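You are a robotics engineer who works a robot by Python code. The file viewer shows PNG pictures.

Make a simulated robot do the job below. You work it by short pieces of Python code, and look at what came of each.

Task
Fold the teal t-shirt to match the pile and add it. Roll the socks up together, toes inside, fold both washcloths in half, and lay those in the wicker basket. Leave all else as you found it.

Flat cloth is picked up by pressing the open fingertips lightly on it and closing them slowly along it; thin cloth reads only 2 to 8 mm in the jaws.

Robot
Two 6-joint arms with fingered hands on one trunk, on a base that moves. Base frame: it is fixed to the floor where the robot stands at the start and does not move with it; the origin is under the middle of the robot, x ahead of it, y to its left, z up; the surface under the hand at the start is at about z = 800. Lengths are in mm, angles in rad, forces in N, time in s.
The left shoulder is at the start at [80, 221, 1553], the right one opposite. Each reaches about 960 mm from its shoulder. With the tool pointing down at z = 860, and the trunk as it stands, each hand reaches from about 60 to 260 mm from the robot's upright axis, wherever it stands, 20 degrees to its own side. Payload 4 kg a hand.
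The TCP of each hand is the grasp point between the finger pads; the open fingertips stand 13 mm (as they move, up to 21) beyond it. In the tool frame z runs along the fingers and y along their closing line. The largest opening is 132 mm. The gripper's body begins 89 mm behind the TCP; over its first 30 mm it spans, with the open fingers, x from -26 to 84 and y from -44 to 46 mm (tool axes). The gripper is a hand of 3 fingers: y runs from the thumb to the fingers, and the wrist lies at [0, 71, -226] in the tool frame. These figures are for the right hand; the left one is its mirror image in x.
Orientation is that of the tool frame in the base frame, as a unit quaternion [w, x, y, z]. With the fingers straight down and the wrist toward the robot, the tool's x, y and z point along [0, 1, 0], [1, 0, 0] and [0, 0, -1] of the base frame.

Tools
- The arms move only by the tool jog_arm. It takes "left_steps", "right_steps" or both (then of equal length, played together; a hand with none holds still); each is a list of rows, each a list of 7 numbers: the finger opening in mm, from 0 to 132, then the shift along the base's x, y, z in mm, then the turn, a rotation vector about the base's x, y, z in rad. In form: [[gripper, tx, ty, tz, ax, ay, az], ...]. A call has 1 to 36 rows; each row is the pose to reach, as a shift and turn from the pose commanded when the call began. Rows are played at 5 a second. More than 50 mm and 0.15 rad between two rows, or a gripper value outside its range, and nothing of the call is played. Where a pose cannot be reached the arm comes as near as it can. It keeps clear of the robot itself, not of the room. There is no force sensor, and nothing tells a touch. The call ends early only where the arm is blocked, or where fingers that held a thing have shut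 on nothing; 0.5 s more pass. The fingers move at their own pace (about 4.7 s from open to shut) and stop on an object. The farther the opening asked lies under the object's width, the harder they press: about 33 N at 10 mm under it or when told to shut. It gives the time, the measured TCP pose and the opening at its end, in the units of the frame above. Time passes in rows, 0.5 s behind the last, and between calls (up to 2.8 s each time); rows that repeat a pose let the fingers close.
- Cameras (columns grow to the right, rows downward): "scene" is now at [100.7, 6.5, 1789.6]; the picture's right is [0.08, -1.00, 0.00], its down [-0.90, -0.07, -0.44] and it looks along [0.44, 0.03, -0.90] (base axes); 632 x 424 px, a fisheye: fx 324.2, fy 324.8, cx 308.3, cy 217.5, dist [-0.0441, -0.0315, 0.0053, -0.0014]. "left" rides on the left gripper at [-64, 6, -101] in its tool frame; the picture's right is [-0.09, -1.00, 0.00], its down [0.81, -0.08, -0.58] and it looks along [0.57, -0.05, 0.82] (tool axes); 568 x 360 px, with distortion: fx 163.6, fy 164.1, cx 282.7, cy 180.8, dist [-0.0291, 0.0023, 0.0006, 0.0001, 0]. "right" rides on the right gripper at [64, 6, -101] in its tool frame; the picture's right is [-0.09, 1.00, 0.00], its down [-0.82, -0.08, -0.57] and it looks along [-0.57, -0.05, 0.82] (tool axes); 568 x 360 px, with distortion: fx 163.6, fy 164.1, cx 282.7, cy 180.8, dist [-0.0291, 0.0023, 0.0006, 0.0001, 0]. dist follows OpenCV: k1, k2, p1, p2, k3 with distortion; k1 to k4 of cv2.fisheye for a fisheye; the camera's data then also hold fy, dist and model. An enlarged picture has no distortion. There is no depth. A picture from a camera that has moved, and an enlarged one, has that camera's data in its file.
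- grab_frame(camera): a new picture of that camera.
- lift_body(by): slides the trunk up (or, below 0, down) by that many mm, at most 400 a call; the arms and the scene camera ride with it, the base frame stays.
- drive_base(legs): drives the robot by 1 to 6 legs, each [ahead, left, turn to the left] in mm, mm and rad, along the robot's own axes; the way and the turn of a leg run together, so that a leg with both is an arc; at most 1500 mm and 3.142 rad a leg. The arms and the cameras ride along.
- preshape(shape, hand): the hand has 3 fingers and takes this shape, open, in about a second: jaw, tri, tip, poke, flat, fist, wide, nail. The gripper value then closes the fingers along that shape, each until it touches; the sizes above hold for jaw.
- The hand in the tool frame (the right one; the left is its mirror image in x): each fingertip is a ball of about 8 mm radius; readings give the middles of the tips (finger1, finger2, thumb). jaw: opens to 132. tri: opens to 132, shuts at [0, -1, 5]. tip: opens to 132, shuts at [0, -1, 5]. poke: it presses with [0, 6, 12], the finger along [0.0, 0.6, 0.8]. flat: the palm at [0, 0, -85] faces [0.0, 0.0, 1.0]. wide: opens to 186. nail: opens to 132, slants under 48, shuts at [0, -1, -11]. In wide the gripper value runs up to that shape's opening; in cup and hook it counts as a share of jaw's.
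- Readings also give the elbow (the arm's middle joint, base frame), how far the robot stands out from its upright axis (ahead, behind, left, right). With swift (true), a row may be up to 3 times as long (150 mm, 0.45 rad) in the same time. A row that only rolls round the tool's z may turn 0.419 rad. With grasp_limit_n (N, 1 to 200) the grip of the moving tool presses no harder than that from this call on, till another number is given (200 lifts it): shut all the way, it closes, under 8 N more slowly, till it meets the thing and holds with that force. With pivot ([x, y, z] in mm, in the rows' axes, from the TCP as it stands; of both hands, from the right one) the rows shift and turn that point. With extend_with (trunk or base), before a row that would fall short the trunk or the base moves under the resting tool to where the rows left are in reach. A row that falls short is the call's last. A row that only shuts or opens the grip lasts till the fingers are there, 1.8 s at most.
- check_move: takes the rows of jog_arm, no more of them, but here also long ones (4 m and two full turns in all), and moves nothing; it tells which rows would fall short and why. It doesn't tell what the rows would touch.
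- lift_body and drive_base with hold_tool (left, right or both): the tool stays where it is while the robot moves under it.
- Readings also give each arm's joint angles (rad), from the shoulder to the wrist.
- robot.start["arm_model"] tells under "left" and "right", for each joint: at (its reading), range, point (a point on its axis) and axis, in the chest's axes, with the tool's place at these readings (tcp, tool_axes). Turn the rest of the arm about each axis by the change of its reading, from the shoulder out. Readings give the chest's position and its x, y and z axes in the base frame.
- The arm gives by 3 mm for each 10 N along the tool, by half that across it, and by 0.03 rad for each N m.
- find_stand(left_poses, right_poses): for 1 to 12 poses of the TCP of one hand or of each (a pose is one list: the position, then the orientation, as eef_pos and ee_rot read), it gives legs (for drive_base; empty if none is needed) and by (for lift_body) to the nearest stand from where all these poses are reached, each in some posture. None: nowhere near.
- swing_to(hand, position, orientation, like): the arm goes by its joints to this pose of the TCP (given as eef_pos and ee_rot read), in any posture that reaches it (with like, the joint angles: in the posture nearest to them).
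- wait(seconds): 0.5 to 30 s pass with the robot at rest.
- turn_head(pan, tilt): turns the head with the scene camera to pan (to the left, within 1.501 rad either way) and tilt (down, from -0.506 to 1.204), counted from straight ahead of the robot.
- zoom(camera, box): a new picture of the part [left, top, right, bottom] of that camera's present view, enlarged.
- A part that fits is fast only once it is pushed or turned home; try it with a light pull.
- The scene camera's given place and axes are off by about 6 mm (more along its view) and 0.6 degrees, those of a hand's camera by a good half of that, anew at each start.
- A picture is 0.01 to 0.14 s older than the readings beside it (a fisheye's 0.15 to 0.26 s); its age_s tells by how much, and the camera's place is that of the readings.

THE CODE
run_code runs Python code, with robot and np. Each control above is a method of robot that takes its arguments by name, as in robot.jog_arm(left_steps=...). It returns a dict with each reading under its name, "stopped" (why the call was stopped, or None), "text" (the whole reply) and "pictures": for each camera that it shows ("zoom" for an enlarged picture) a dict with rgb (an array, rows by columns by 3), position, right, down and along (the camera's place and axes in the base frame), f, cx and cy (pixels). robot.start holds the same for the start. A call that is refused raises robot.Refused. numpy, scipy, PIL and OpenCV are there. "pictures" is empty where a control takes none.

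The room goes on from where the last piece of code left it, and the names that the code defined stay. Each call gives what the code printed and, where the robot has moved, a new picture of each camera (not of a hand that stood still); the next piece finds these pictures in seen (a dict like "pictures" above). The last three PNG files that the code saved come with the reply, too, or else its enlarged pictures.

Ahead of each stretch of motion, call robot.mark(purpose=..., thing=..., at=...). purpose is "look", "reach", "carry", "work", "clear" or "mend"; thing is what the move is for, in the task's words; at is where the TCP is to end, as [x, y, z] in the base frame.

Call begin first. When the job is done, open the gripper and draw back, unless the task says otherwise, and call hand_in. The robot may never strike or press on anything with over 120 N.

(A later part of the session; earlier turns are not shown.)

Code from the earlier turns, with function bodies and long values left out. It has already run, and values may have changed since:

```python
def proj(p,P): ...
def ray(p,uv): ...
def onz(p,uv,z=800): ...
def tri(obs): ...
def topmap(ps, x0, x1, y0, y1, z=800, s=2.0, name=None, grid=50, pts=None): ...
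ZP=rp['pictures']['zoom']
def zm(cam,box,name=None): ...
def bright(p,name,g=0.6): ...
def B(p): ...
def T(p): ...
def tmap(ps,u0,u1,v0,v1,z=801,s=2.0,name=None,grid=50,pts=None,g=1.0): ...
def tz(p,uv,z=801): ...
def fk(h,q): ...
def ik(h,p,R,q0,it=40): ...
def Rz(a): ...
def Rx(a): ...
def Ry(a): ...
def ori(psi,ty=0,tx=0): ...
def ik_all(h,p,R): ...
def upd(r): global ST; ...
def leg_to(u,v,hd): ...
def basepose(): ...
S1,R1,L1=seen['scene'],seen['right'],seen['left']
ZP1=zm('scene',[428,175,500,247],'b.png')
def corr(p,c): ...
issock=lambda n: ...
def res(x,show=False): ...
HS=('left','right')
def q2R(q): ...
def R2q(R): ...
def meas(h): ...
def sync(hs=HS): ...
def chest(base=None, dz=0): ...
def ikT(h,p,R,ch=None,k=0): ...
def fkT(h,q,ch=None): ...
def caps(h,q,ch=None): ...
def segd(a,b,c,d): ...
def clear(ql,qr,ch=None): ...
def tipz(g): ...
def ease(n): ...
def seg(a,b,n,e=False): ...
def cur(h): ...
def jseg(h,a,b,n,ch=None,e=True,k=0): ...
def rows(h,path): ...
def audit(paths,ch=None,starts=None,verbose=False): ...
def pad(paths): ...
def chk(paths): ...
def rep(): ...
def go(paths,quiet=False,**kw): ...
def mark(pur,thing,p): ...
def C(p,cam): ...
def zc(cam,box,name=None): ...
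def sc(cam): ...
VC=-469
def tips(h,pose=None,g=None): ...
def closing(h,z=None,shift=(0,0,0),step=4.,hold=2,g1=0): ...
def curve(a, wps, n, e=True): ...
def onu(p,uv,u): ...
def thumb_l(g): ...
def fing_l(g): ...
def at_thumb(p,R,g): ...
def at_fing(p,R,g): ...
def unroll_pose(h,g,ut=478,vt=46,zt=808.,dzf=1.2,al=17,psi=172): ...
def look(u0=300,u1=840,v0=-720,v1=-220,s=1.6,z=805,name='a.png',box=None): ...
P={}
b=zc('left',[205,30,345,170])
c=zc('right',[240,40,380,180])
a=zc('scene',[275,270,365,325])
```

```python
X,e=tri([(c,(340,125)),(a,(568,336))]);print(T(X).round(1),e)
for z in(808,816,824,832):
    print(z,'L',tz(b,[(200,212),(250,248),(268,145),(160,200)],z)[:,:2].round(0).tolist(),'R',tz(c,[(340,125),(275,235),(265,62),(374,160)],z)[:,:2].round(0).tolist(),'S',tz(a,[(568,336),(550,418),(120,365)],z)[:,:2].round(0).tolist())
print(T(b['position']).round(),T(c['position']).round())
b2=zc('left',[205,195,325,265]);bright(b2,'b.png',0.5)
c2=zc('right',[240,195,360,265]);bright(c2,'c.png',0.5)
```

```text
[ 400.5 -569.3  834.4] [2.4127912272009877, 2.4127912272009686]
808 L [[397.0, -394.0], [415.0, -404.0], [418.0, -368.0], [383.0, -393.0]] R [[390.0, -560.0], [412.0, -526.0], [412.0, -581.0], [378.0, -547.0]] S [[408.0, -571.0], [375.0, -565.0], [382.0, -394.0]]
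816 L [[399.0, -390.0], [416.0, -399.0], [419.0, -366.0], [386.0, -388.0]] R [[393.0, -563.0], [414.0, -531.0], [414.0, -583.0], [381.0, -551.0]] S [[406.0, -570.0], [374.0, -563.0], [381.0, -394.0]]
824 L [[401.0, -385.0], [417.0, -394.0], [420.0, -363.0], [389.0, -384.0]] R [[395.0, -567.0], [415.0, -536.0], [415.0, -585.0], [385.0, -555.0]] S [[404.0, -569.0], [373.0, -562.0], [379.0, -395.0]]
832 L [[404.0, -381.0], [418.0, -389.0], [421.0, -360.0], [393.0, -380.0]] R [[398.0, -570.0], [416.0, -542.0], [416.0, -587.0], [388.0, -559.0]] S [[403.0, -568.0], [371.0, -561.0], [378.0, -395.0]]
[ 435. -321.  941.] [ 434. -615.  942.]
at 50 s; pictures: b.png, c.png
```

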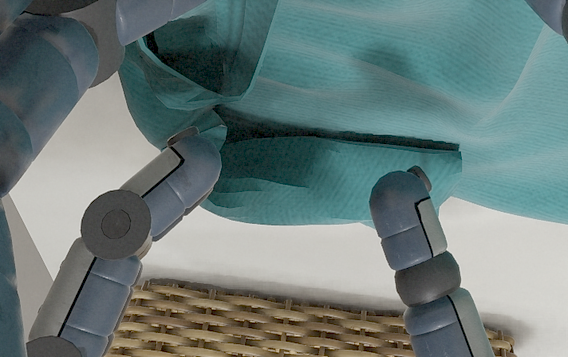

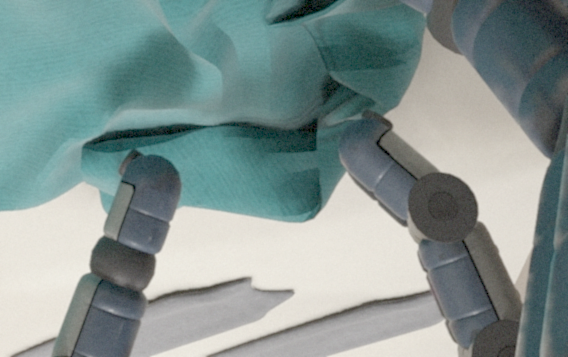

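```python
sync()
P={}
for h,sg,v,u in(('left',1,-386,396),('right',-1,-563,392)):
    a=cur(h);R=Rx(-sg*6)@ori(-sg*172);p=np.array([u,v,819.5])
    P[h]=curve(a,[(p+[4,0,32],R,52),(p,R,52)],8)
audit(P)
mark('mend','teal t-shirt',P['right'][-1][0])
go(P)
b=zc('left',[200,100,380,260]);bright(b,'b.png',0.55)
c=zc('right',[190,100,370,260]);bright(c,'c.png',0.55)
```

```text
left n 8 step 13 mm 0.044 rad, dq 0.08, margin 0.42, |j6|min 1.03 bad []
right n 8 step 15 mm 0.041 rad, dq 0.08, margin 0.39, |j6|min 0.99 bad []
arm clearance 76 at 0
["left joints allow a turn about the tool's z of: [0.524, -1.396]", "right joints allow a turn about the tool's z of: [1.396, -0.524]"]
left pos [ 396.  -386.1  820. ] err [ 0.  -0.1  0.5] rot err [-0.002 -0.005 -0.003] gap 51.8 [[-11.6, 33.7, 5.0], [12.1, 33.7, 5.5], [-0.5, -35.1, 3.6]]
right pos [ 391.7 -563.2  819.3] err [-0.3 -0.2 -0.2] rot err [-0.007 -0.004  0.001] gap 51.8 [[11.5, 33.2, 5.3], [-11.4, 34.1, 5.3], [0.3, -34.9, 3.9]]
t 52.4 chest z 1447.4 base [ 1.30262e+02 -4.61325e+02 -5.00000e-03]
at 52 s; pictures: scene, right, left, b.png, c.png
```

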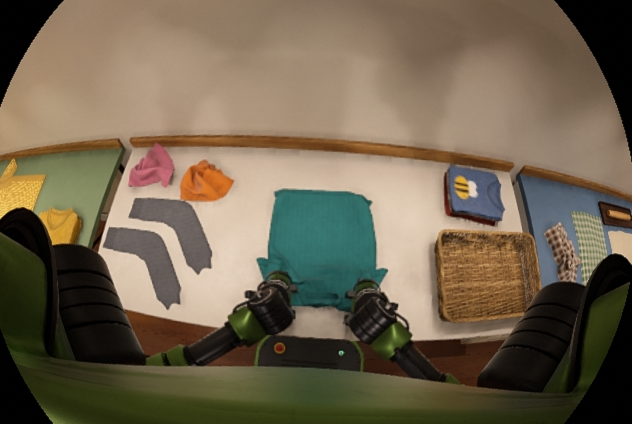

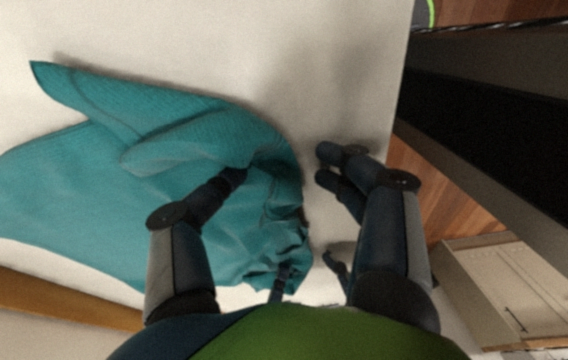

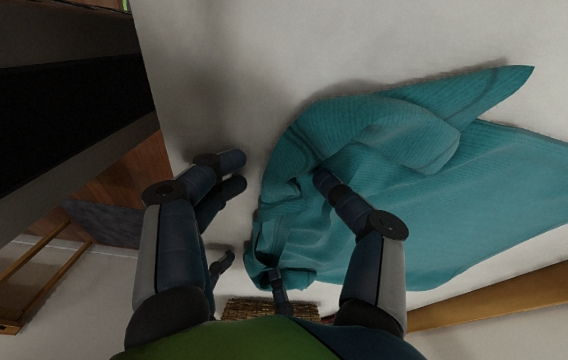

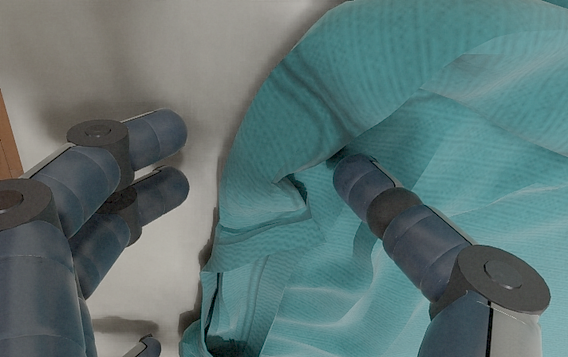

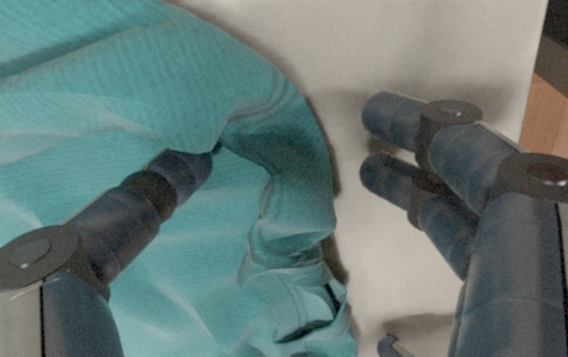

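```python
go({h:closing(h,step=5.2) for h in HS})
b=zc('left',[200,100,380,260]);bright(b,'b.png',0.55)
c=zc('right',[190,100,370,260]);bright(c,'c.png',0.55)
a=look(300,620,-680,-260,s=2.2)
```

```text
["left joints allow a turn about the tool's z of: [0.524, -1.396]", "right joints allow a turn about the tool's z of: [1.396, -0.524]"]
left pos [ 395.8 -386.1  820. ] err [-0.2 -0.1  0.5] rot err [-0.005 -0.005 -0.001] gap 11.9 [[-12.6, 7.4, 1.9], [11.8, 7.4, 2.2], [-0.3, -5.2, -0.4]]
right pos [ 391.8 -562.9  819.5] err [-0.2  0.1  0. ] rot err [-0.004 -0.004  0.001] gap 7.6 [[11.6, 5.9, 2.1], [-12.2, 7.4, 2.9], [0.5, -4.7, -0.4]]
t 55.9 chest z 1447.4 base [ 1.30262e+02 -4.61325e+02 -5.00000e-03]
at 56 s; pictures: scene, right, left, b.png, c.png, a.png
```

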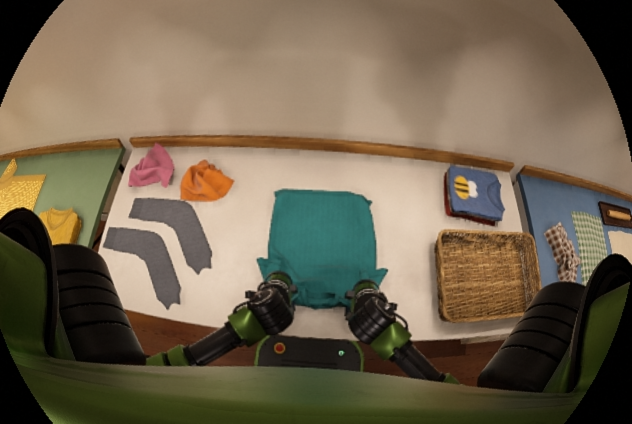

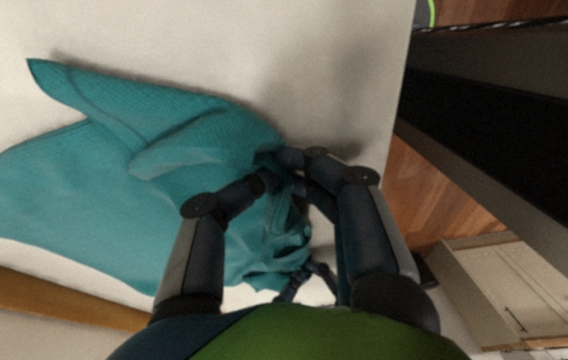

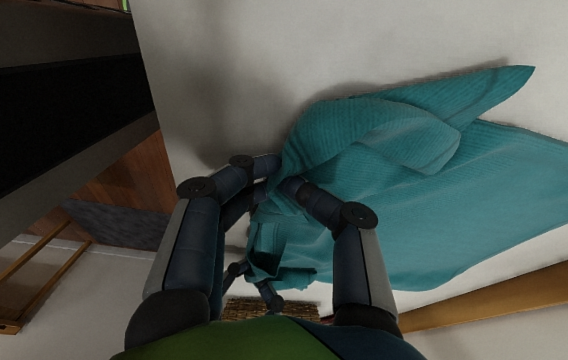

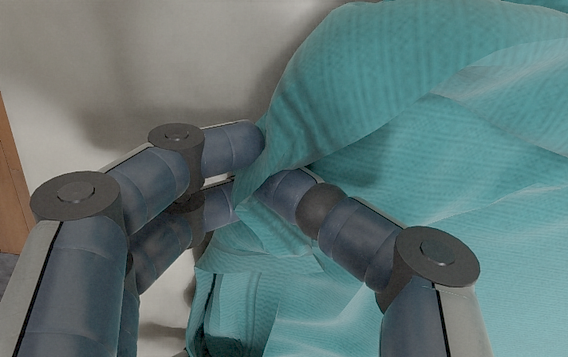

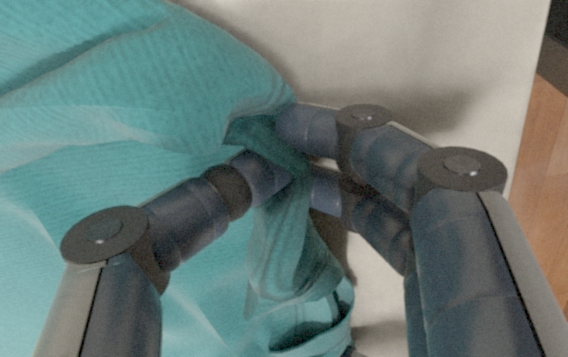

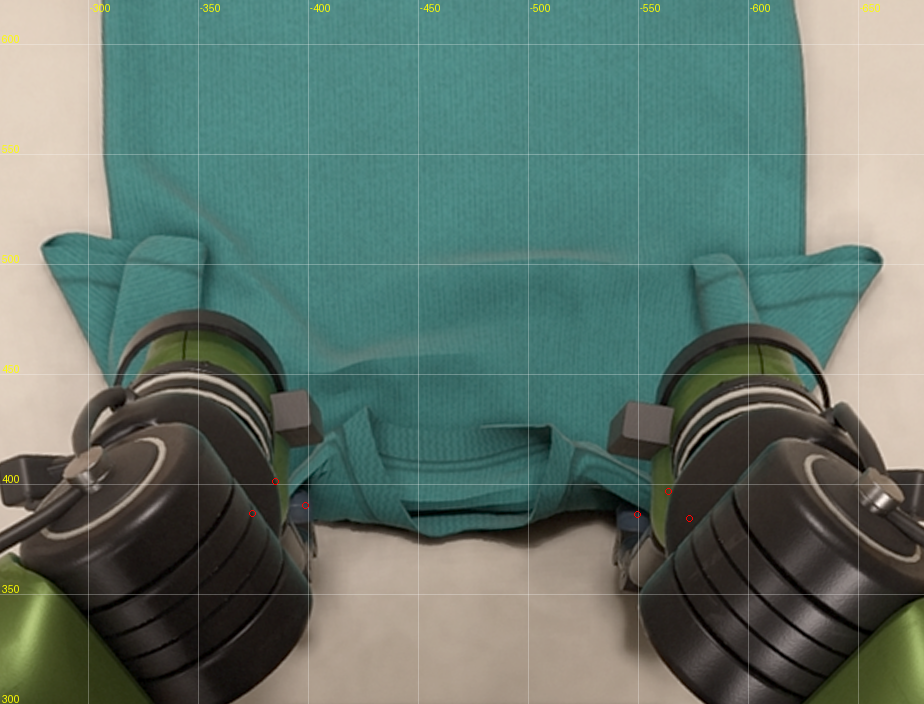

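```python
P={}
for h,sg,v in(('left',1,-374),('right',-1,-574)):
    a=cur(h);R=Ry(-14)@Rx(-sg*12)@ori(-sg*174)
    P[h]=curve(a,[(a[0]+[10,sg*3,45],a[1],0),(np.array([440,v,930.]),R,0)],9)
audit(P);chk(P)
mark('mend','teal t-shirt',P['right'][-1][0])
go(P)
b=zc('left',[200,100,400,300]);bright(b,'b.png',0.55)
c=zc('right',[170,100,370,300]);bright(c,'c.png',0.55)
a=zc('scene',[255,215,385,345]);bright(a,'a.png',0.6)
```

```text
left n 9 step 17 mm 0.063 rad, dq 0.05, margin 0.22, |j6|min 0.92 bad []
right n 9 step 17 mm 0.062 rad, dq 0.06, margin 0.21, |j6|min 0.82 bad []
arm clearance 91 at 0
every row is in reach
left fingertips at the last pose, as now bent (base frame): [[516.0, -228.0, 924.0], [524.0, -250.0, 929.0], [531.0, -234.0, 932.0]]
right fingertips at the last pose, as now bent (base frame): [[580.0, -440.0, 924.0], [574.0, -417.0, 928.0], [587.0, -427.0, 931.0]]
["left joints allow a turn about the tool's z of: [0.349, -1.396]", "right joints allow a turn about the tool's z of: [1.571, -0.175]"]
left pos [ 439.7 -374.4  930.2] err [-0.3 -0.4  0.2] rot err [ 0.    -0.003  0.005] gap 11.5 [[-12.6, 7.4, 1.9], [11.8, 7.4, 2.2], [-0.3, -5.2, -0.4]]
right pos [ 440.  -573.9  930.3] err [-0.   0.1  0.3] rot err [-0.004  0.001 -0.001] gap 7.6 [[11.6, 5.9, 2.1], [-12.2, 7.4, 2.9], [0.5, -4.7, -0.4]]
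t 58.4 chest z 1447.4 base [ 1.30262e+02 -4.61325e+02 -5.00000e-03]
at 58 s; pictures: scene, right, left, b.png, c.png, a.png
```

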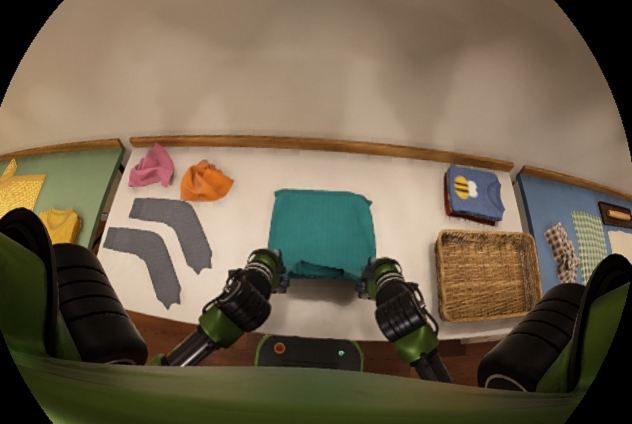

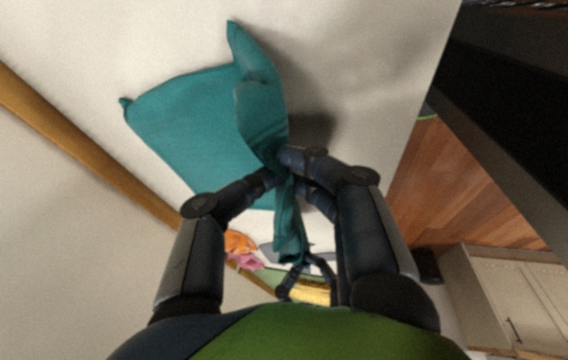

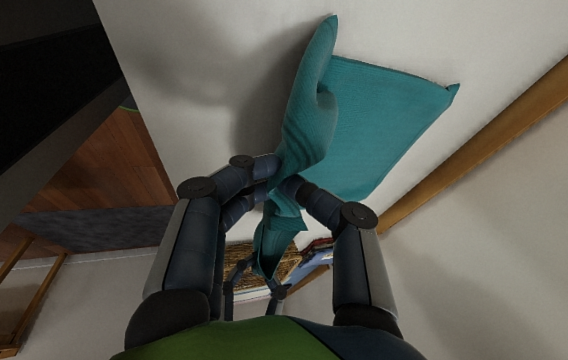

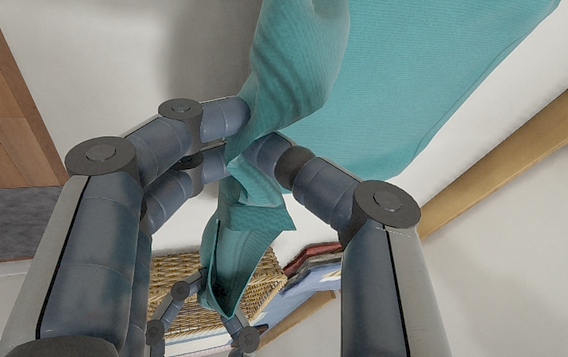

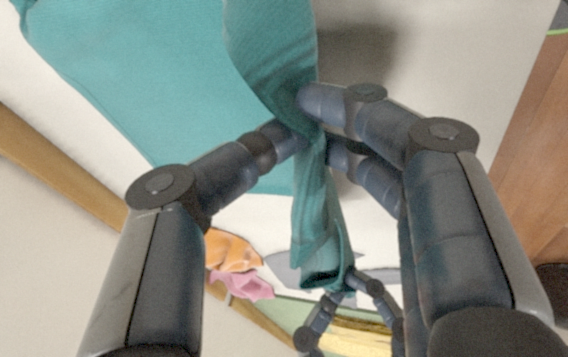

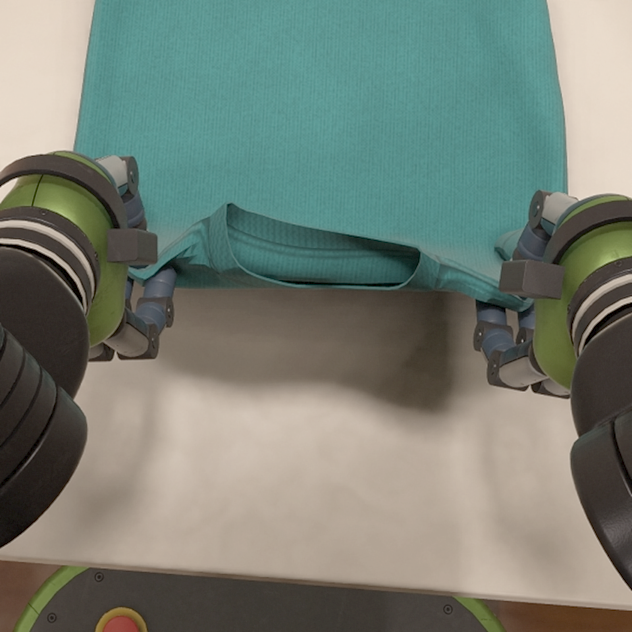

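```python
tmap([sc('left')],-1500,500,-2200,400,z=0,s=0.3,name='a.png',grid=200,g=0.6)
tmap([sc('right')],-1500,500,-1200,1400,z=0,s=0.3,name='b.png',grid=200,g=0.6)
tmap([R1],-1500,500,-2400,200,z=0,s=0.3,name='c.png',grid=200,g=0.6)
for bu in(-40,-80):
  for tl in(35,45):
    ch=chest((bu,-461,0))
    for h,sg in(('left',1),('right',-1)):
        R=Ry(-tl)@Rx(-sg*12)@ori(-sg*174);s=ikT(h,[340,VC+sg*100,826],R,ch);print(bu,tl,h,s[0].round(2),s[1].min().round(2),fkT(h,s[0],ch)[2][[2,4]].round().tolist())
```

```text
-40 35 left [-0.65 -0.56  0.    1.81 -1.6  -0.53 -1.14] 0.59 [[-95.0, -139.0, 1110.0], [155.0, -328.0, 968.0]]
-40 35 right [-0.56 -0.58  0.    1.83 -1.66 -0.45 -1.11] 0.57 [[-109.0, -774.0, 1113.0], [155.0, -609.0, 968.0]]
-40 45 left [-0.75 -0.56  0.    1.7  -1.96 -0.72 -0.78] 0.59 [[-83.0, -127.0, 1109.0], [134.0, -328.0, 933.0]]
-40 45 right [-0.65 -0.58  0.    1.71 -2.06 -0.65 -0.7 ] 0.57 [[-99.0, -788.0, 1113.0], [133.0, -609.0, 933.0]]
-80 35 left [-0.52 -0.48  0.    1.77 -1.56 -0.4  -1.23] 0.67 [[-122.0, -172.0, 1097.0], [155.0, -328.0, 968.0]]
-80 35 right [-0.43 -0.5   0.    1.78 -1.61 -0.33 -1.2 ] 0.65 [[-133.0, -743.0, 1100.0], [155.0, -609.0, 968.0]]
-80 45 left [-0.58 -0.48  0.    1.66 -2.07 -0.56 -0.73] 0.67 [[-119.0, -163.0, 1098.0], [133.0, -328.0, 933.0]]
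-80 45 right [-0.49 -0.51  0.    1.68 -2.19 -0.5  -0.63] 0.65 [[-131.0, -752.0, 1101.0], [133.0, -609.0, 933.0]]
at 58 s; pictures: a.png, b.png, c.png
```

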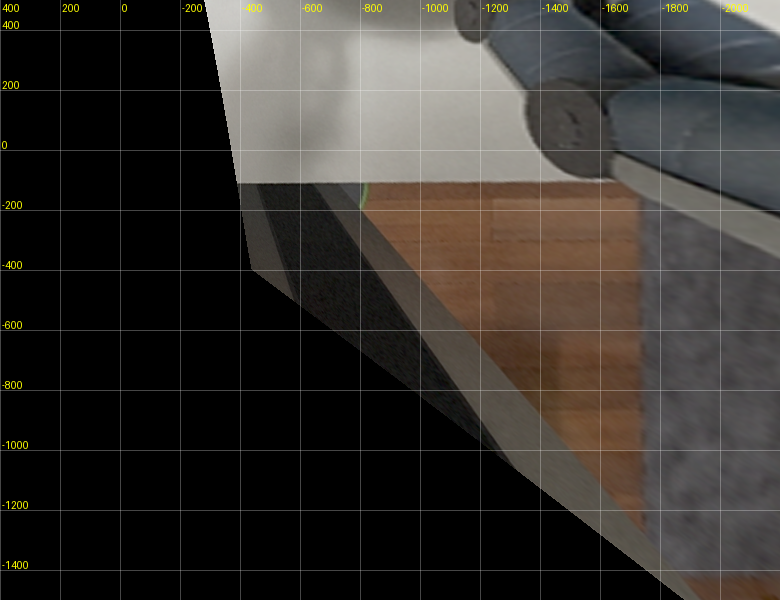

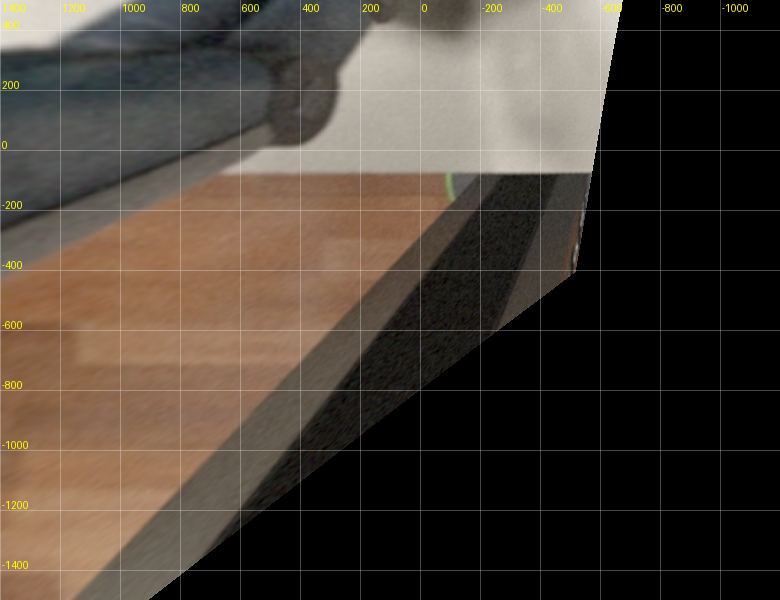

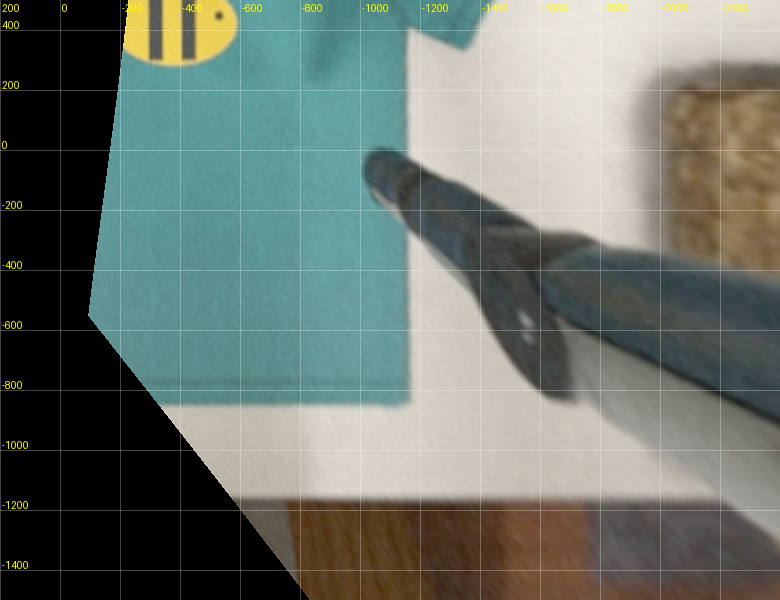

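```python
mark('mend','teal t-shirt',[345,VC-100,830])
r=upd(robot.drive_base(legs=[[-170,0,0]],hold_tool='both'));print(r['stopped']);rep();sync()
P={}
for h,sg,v in(('left',1,-370),('right',-1,-575)):
    a=cur(h);R=Ry(-48)@Rx(-sg*10)@ori(-sg*174)
    P[h]=curve(a,[(np.array([415,v,900.]),R,0),(np.array([368,v,852.]),R,0),(np.array([345,v,832.]),R,0)],12)
audit(P);chk(P)
```

```text
None
left pos [ 444.3 -373.8  929.9] err [ 4.3  0.2 -0.1] rot err [ 0.001 -0.     0.003] gap 11.5 [[-12.6, 7.4, 1.9], [11.8, 7.4, 2.2], [-0.3, -5.2, -0.4]]
right pos [ 444.5 -574.   929.3] err [ 4.5  0.  -0.7] rot err [-0.007  0.001 -0.001] gap 7.6 [[11.6, 5.9, 2.1], [-12.2, 7.4, 2.9], [0.5, -4.7, -0.4]]
t 62.4 chest z 1447.4 base [-3.47380e+01 -4.55728e+02 -4.00000e-03]
left n 12 step 26 mm 0.105 rad, dq 0.47, margin 0.44, |j6|min 0.43 bad []
right n 12 step 26 mm 0.105 rad, dq 0.60, margin 0.32, |j6|min 0.32 bad []
arm clearance 148 at 0
every row is in reach
left fingertips at the last pose, as now bent (base frame): [[427.0, -250.0, 823.0], [433.0, -272.0, 828.0], [436.0, -257.0, 837.0]]
right fingertips at the last pose, as now bent (base frame): [[492.0, -467.0, 824.0], [484.0, -444.0, 828.0], [494.0, -455.0, 836.0]]
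at 62 s; pictures: scene, right, left
```

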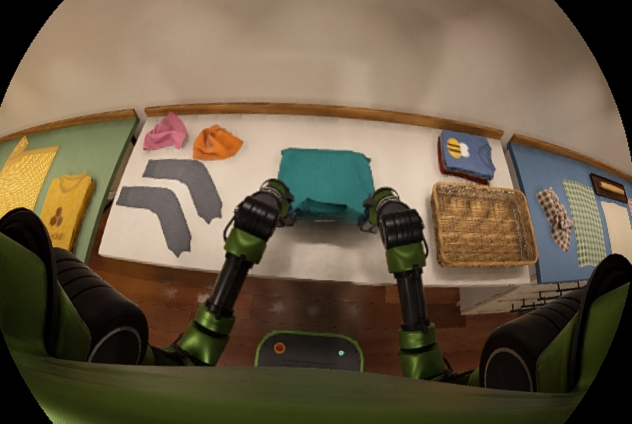

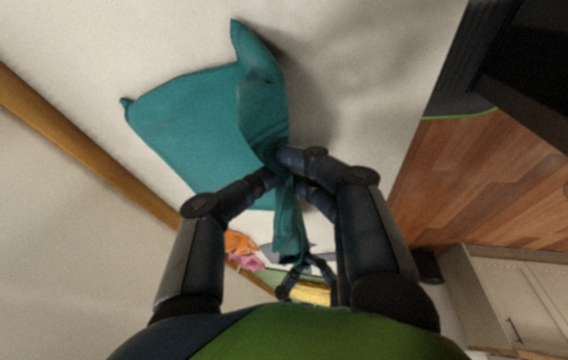

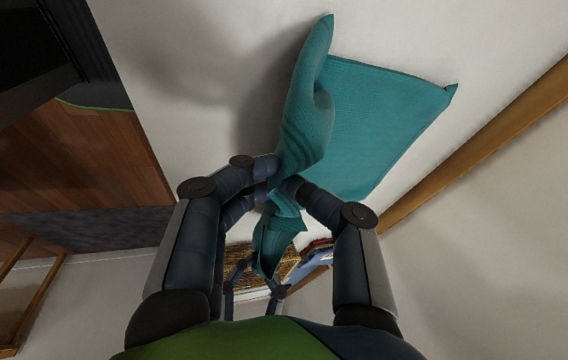

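```python
P={}
for h,sg,v in(('left',1,-370),('right',-1,-575)):
    a=cur(h);f=lambda t:Ry(-t)@Rx(-sg*10)@ori(-sg*174)
    P[h]=curve(a,[(np.array([412,v,897.]),f(36),0),(np.array([370,v,854.]),f(50),0),(np.array([347,v,834.]),f(50),0)],14)
audit(P)
go(P)
b=zc('left',[200,100,400,300]);bright(b,'b.png',0.55)
c=zc('right',[170,100,370,300]);bright(c,'c.png',0.55)
a=look(260,800,-720,-220,s=1.8)
```

```text
left n 14 step 17 mm 0.069 rad, dq 0.33, margin 0.43, |j6|min 0.46 bad []
right n 14 step 17 mm 0.069 rad, dq 0.43, margin 0.32, |j6|min 0.35 bad []
arm clearance 148 at 0
["left joints allow a turn about the tool's z of: [0.524, -5.236]", "right joints allow a turn about the tool's z of: [5.411, -0.349]"]
left pos [ 346.2 -370.   834.5] err [-0.8  0.   0.5] rot err [-0.001 -0.003 -0.001] gap 11.5 [[-12.1, 7.0, 1.6], [12.5, 7.6, 3.2], [-0.3, -5.2, -0.4]]
right pos [ 346.2 -575.   834.1] err [-0.8 -0.   0.1] rot err [0.003 0.001 0.004] gap 7.6 [[11.6, 5.9, 2.1], [-12.2, 7.4, 2.9], [0.5, -4.7, -0.4]]
t 66.0 chest z 1447.4 base [-3.46420e+01 -4.55756e+02 -4.00000e-03]
at 66 s; pictures: scene, right, left, b.png, c.png, a.png
```

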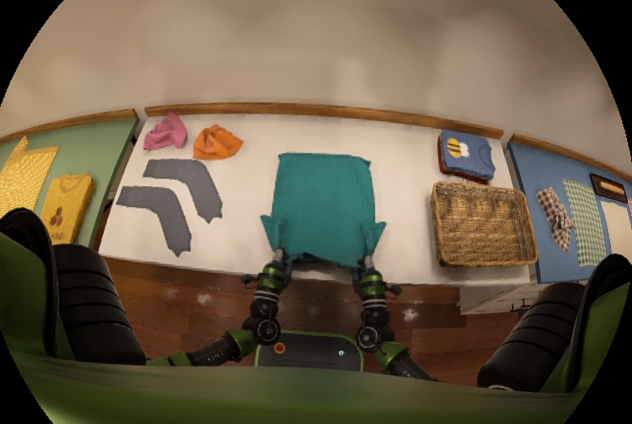

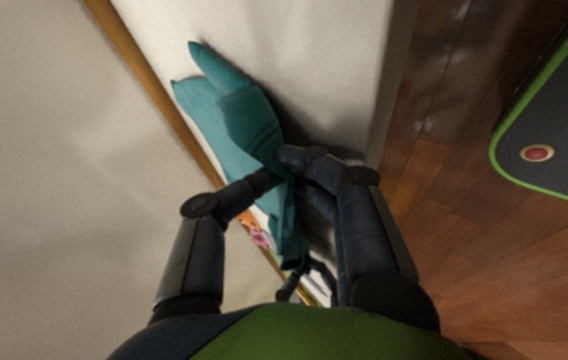

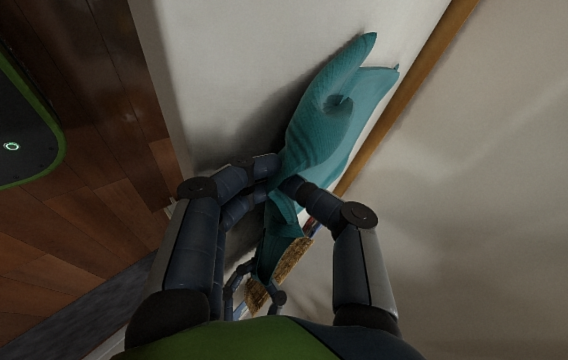

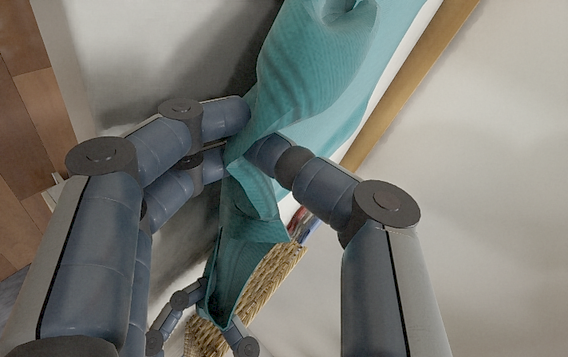

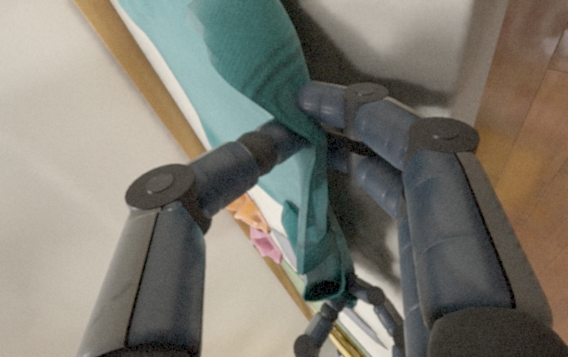

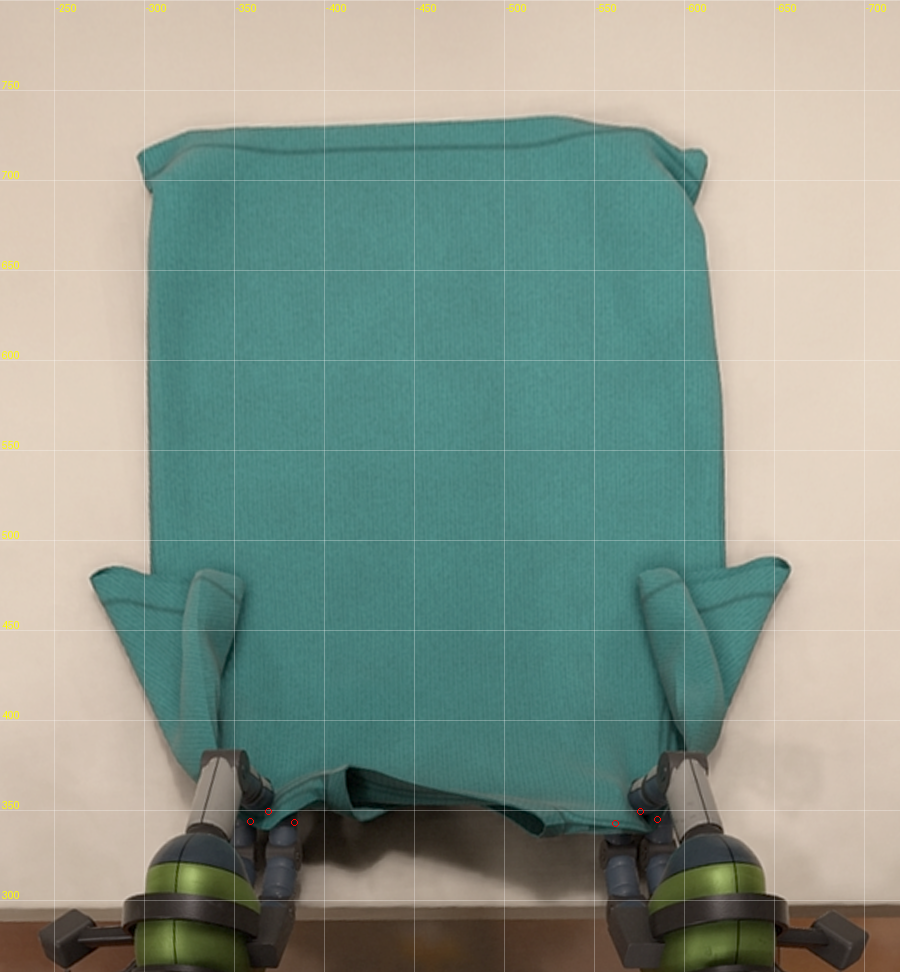

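```python
P={}
for h,sg,v,t,z in(('left',1,-368,82,852),('right',-1,-577,66,842)):
    a=cur(h);R=Ry(-t)@Rx(-sg*8)@ori(-sg*174)
    P[h]=seg(a,(np.array([350,v,z*1.]),R,0),7,True)
audit(P);chk(P)
go(P)
b=zc('left',[200,100,400,300]);bright(b,'b.png',0.55)
a=zc('scene',[265,205,385,305]);bright(a,'a.png',0.6)
```

```text
left n 7 step 3 mm 0.102 rad, dq 0.13, margin 0.44, |j6|min 0.94 bad []
right n 7 step 2 mm 0.051 rad, dq 0.07, margin 0.55, |j6|min 0.81 bad []
arm clearance 150 at 5
every row is in reach
left fingertips at the last pose, as now bent (base frame): [[437.0, -244.0, 844.0], [442.0, -268.0, 846.0], [437.0, -255.0, 858.0]]
right fingertips at the last pose, as now bent (base frame): [[500.0, -467.0, 834.0], [492.0, -444.0, 837.0], [499.0, -456.0, 847.0]]
["left joints allow a turn about the tool's z of: [0.524, -3.491]", "right joints allow a turn about the tool's z of: [5.411, -0.349]"]
left pos [ 349.2 -368.1  852.5] err [-0.8 -0.1  0.5] rot err [ 0.001  0.002 -0.003] gap 11.5 [[-12.1, 7.0, 1.6], [12.5, 7.6, 3.2], [-0.3, -5.2, -0.4]]
right pos [ 349.8 -576.4  842.1] err [-0.2  0.6  0.1] rot err [ 0.003  0.003 -0.001] gap 7.6 [[12.1, 4.8, 1.2], [-12.2, 7.4, 2.9], [0.5, -4.7, -0.4]]
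t 68.3 chest z 1447.4 base [-3.46420e+01 -4.55756e+02 -4.00000e-03]
at 68 s; pictures: scene, right, left, b.png, a.png
```

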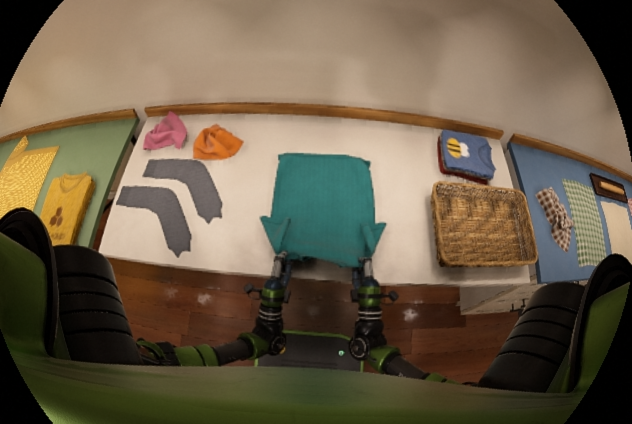

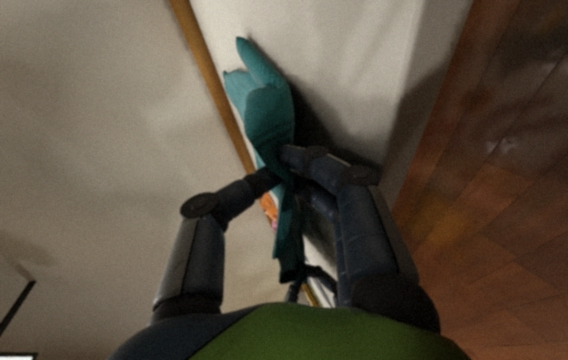

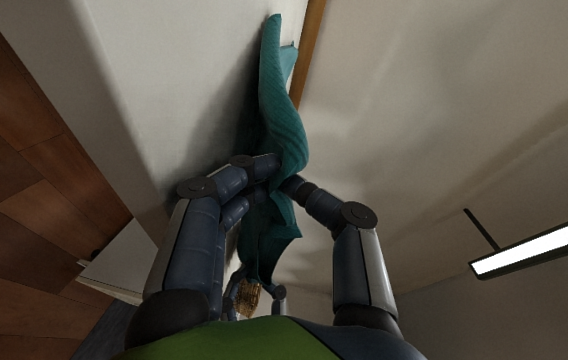

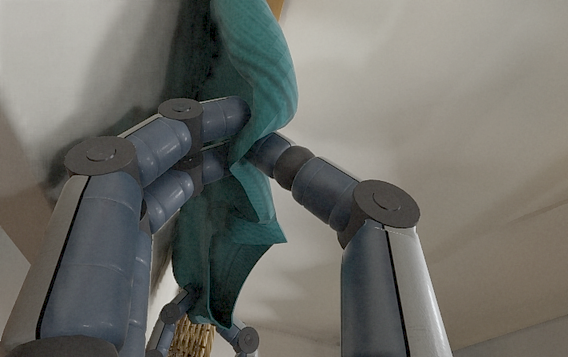

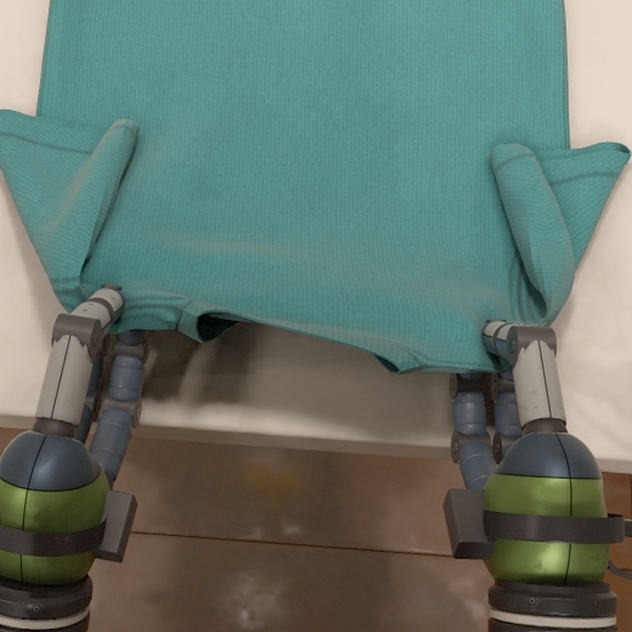

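```python
P={}
for h,sg in(('left',1),('right',-1)):
    a=cur(h);w1=(a[0]+[0,0,7],a[1],28)
    P[h]=seg(a,w1,5)+curve(w1,[(a[0]+[-22,0,7],a[1],34),(a[0]+[-55,sg*10,14],Ry(6)@a[1],40)],6)
audit(P);chk(P)
mark('clear','teal t-shirt',P['right'][-1][0])
go(P)
a=look(260,800,-720,-220,s=1.8)
a=zc('scene',[265,205,385,305]);bright(a,'b.png',0.6)
```

```text
left n 11 step 12 mm 0.035 rad, dq 0.10, margin 0.31, |j6|min 1.55 bad []
right n 11 step 12 mm 0.035 rad, dq 0.09, margin 0.51, |j6|min 1.16 bad []
arm clearance 150 at 4
every row is in reach
left fingertips at the last pose, as now bent (base frame): [[381.0, -250.0, 858.0], [385.0, -274.0, 860.0], [382.0, -261.0, 872.0]]
right fingertips at the last pose, as now bent (base frame): [[449.0, -492.0, 849.0], [441.0, -469.0, 851.0], [449.0, -481.0, 861.0]]
["left joints allow a turn about the tool's z of: [0.873, -3.665]", "right joints allow a turn about the tool's z of: [5.236, -0.524]"]
left pos [ 293.9 -357.6  866.8] err [-1.1  0.4  0.8] rot err [ 0.003 -0.002 -0.002] gap 39.2 [[-12.8, 27.5, 5.8], [12.0, 28.2, 4.2], [-0.2, -28.5, 3.6]]
right pos [ 294.5 -587.4  856.2] err [-0.5 -0.4  0.2] rot err [-0.004 -0.     0.001] gap 39.2 [[11.0, 28.0, 4.9], [-11.9, 27.8, 5.6], [-0.6, -29.2, 4.1]]
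t 71.2 chest z 1447.4 base [-3.46420e+01 -4.55756e+02 -4.00000e-03]
at 71 s; pictures: scene, right, left, a.png, b.png
```

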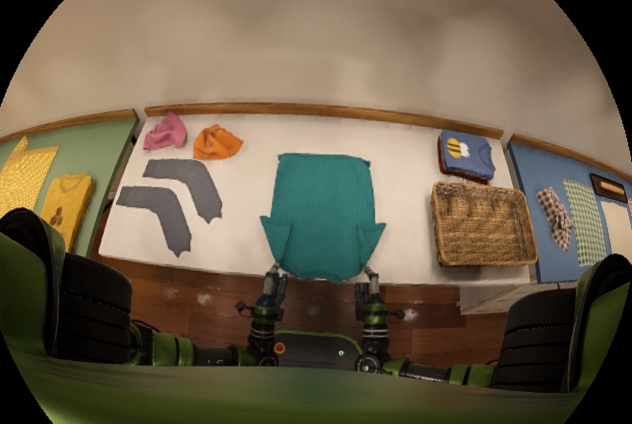

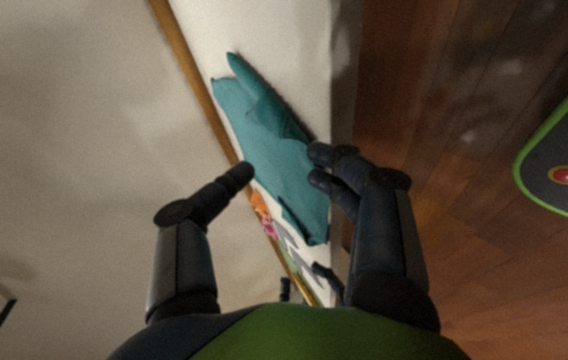

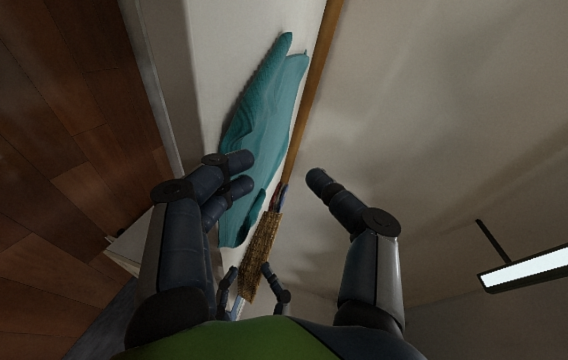

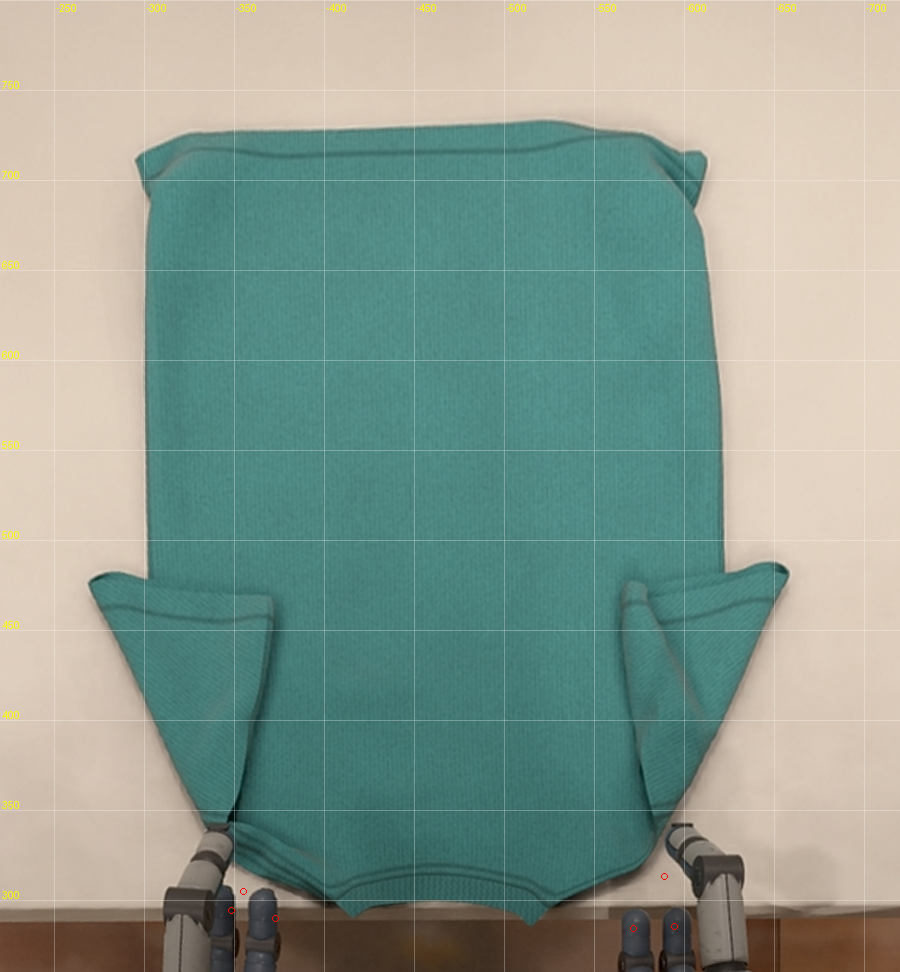

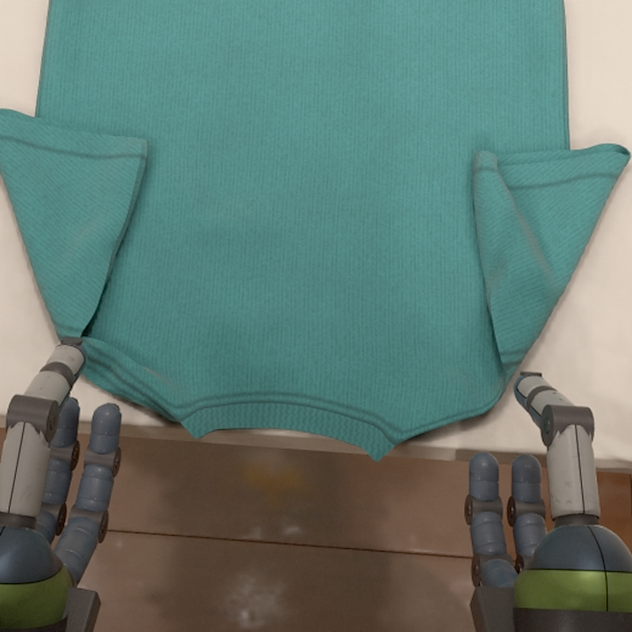

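```python
A3=a
b=zc('left',[205,20,325,170]);bright(b,'b.png',0.5)
c=zc('right',[200,40,340,170]);bright(c,'c.png',0.5)
ZP2=zc('scene',[432,122,502,192],'a.png')
```

```text
at 71 s; pictures: b.png, c.png, a.png
```

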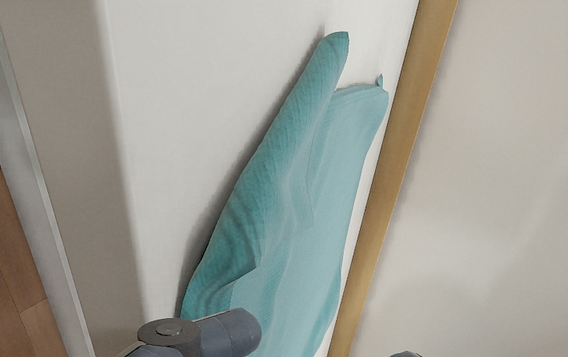

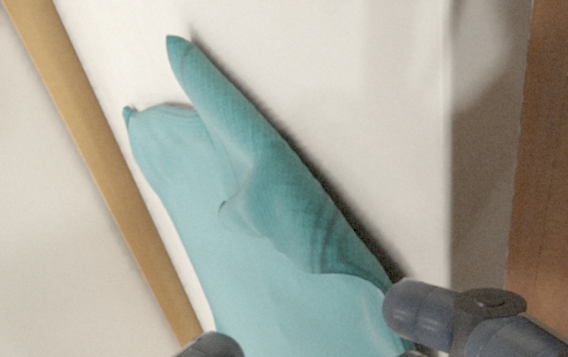

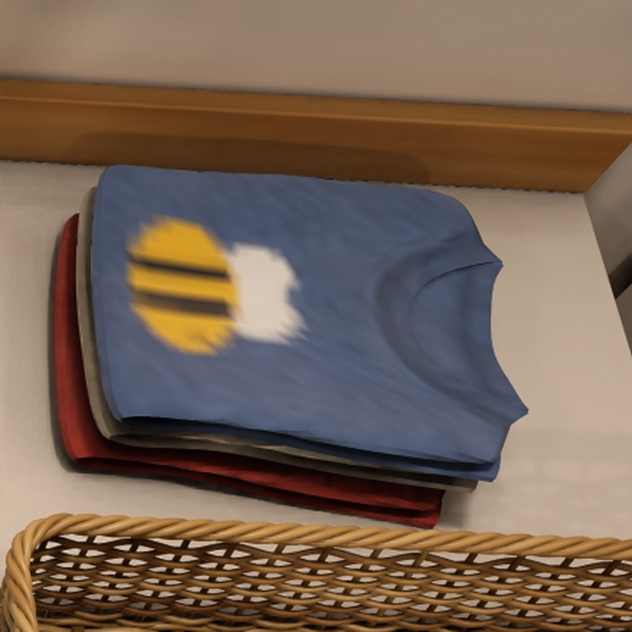

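```python
cZP=C(ZP,'scene');cZP1=C(ZP1,'scene')
for n,o in dict(colFar=[(cZP,(430,246)),(cZP1,(519,238)),(ZP2,(503,263))],colNear=[(cZP,(495,358)),(cZP1,(543,409)),(ZP2,(528,411))],
  foldNear=[(cZP,(213,436)),(cZP1,(118,419)),(ZP2,(122,419))],foldFar=[(cZP,(120,234)),(cZP1,(104,128)),(ZP2,(108,167))],shNear=[(cZP,(491,402)),(cZP1,(507,469)),(ZP2,(497,462))],
  redNear=[(cZP,(440,462)),(cZP1,(446,520)),(ZP2,(434,527))],
  slL=[(A3,(147,142)),(b,(313,222))],slR=[(A3,(484,152)),(c,(219,206))],cfL=[(A3,(-3,112)),(b,(347,32))],cfR=[(A3,(630,150)),(c,(168,36))]).items():
    X,e=tri(o);print(n,T(X).round(1),np.round(e,1))
tmap([cZP1],650,950,-1150,-800,z=855,s=2.4,name='a.png',grid=20)
tmap([ZP2],650,950,-1150,-800,z=855,s=2.4,name='b.png',grid=20)
```

```text
colFar [  811.3 -1095.8   852.8] [0.3 0.4 0.5]
colNear [  713.7 -1089.4   850.9] [0.2 0.4 0.4]
foldNear [ 692.2 -877.2  849.6] [0.4 0.6 0.6]
foldFar [ 858.7 -886.3  858.3] [0.5 0.5 0.3]
shNear [  678.2 -1064.1   853.4] [0.8 0.9 0.9]
redNear [  670.4 -1059.5   803.1] [0.2 0.1 0.2]
slL [ 462.4 -372.8  814.2] [0.8 0.8]
slR [ 473.9 -574.9  815.7] [5.2 5.2]
cfL [ 477.5 -277.9  810.7] [2.5 2.5]
cfR [ 481.9 -658.5  811.3] [1.8 1.8]
at 71 s; pictures: a.png, b.png
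```

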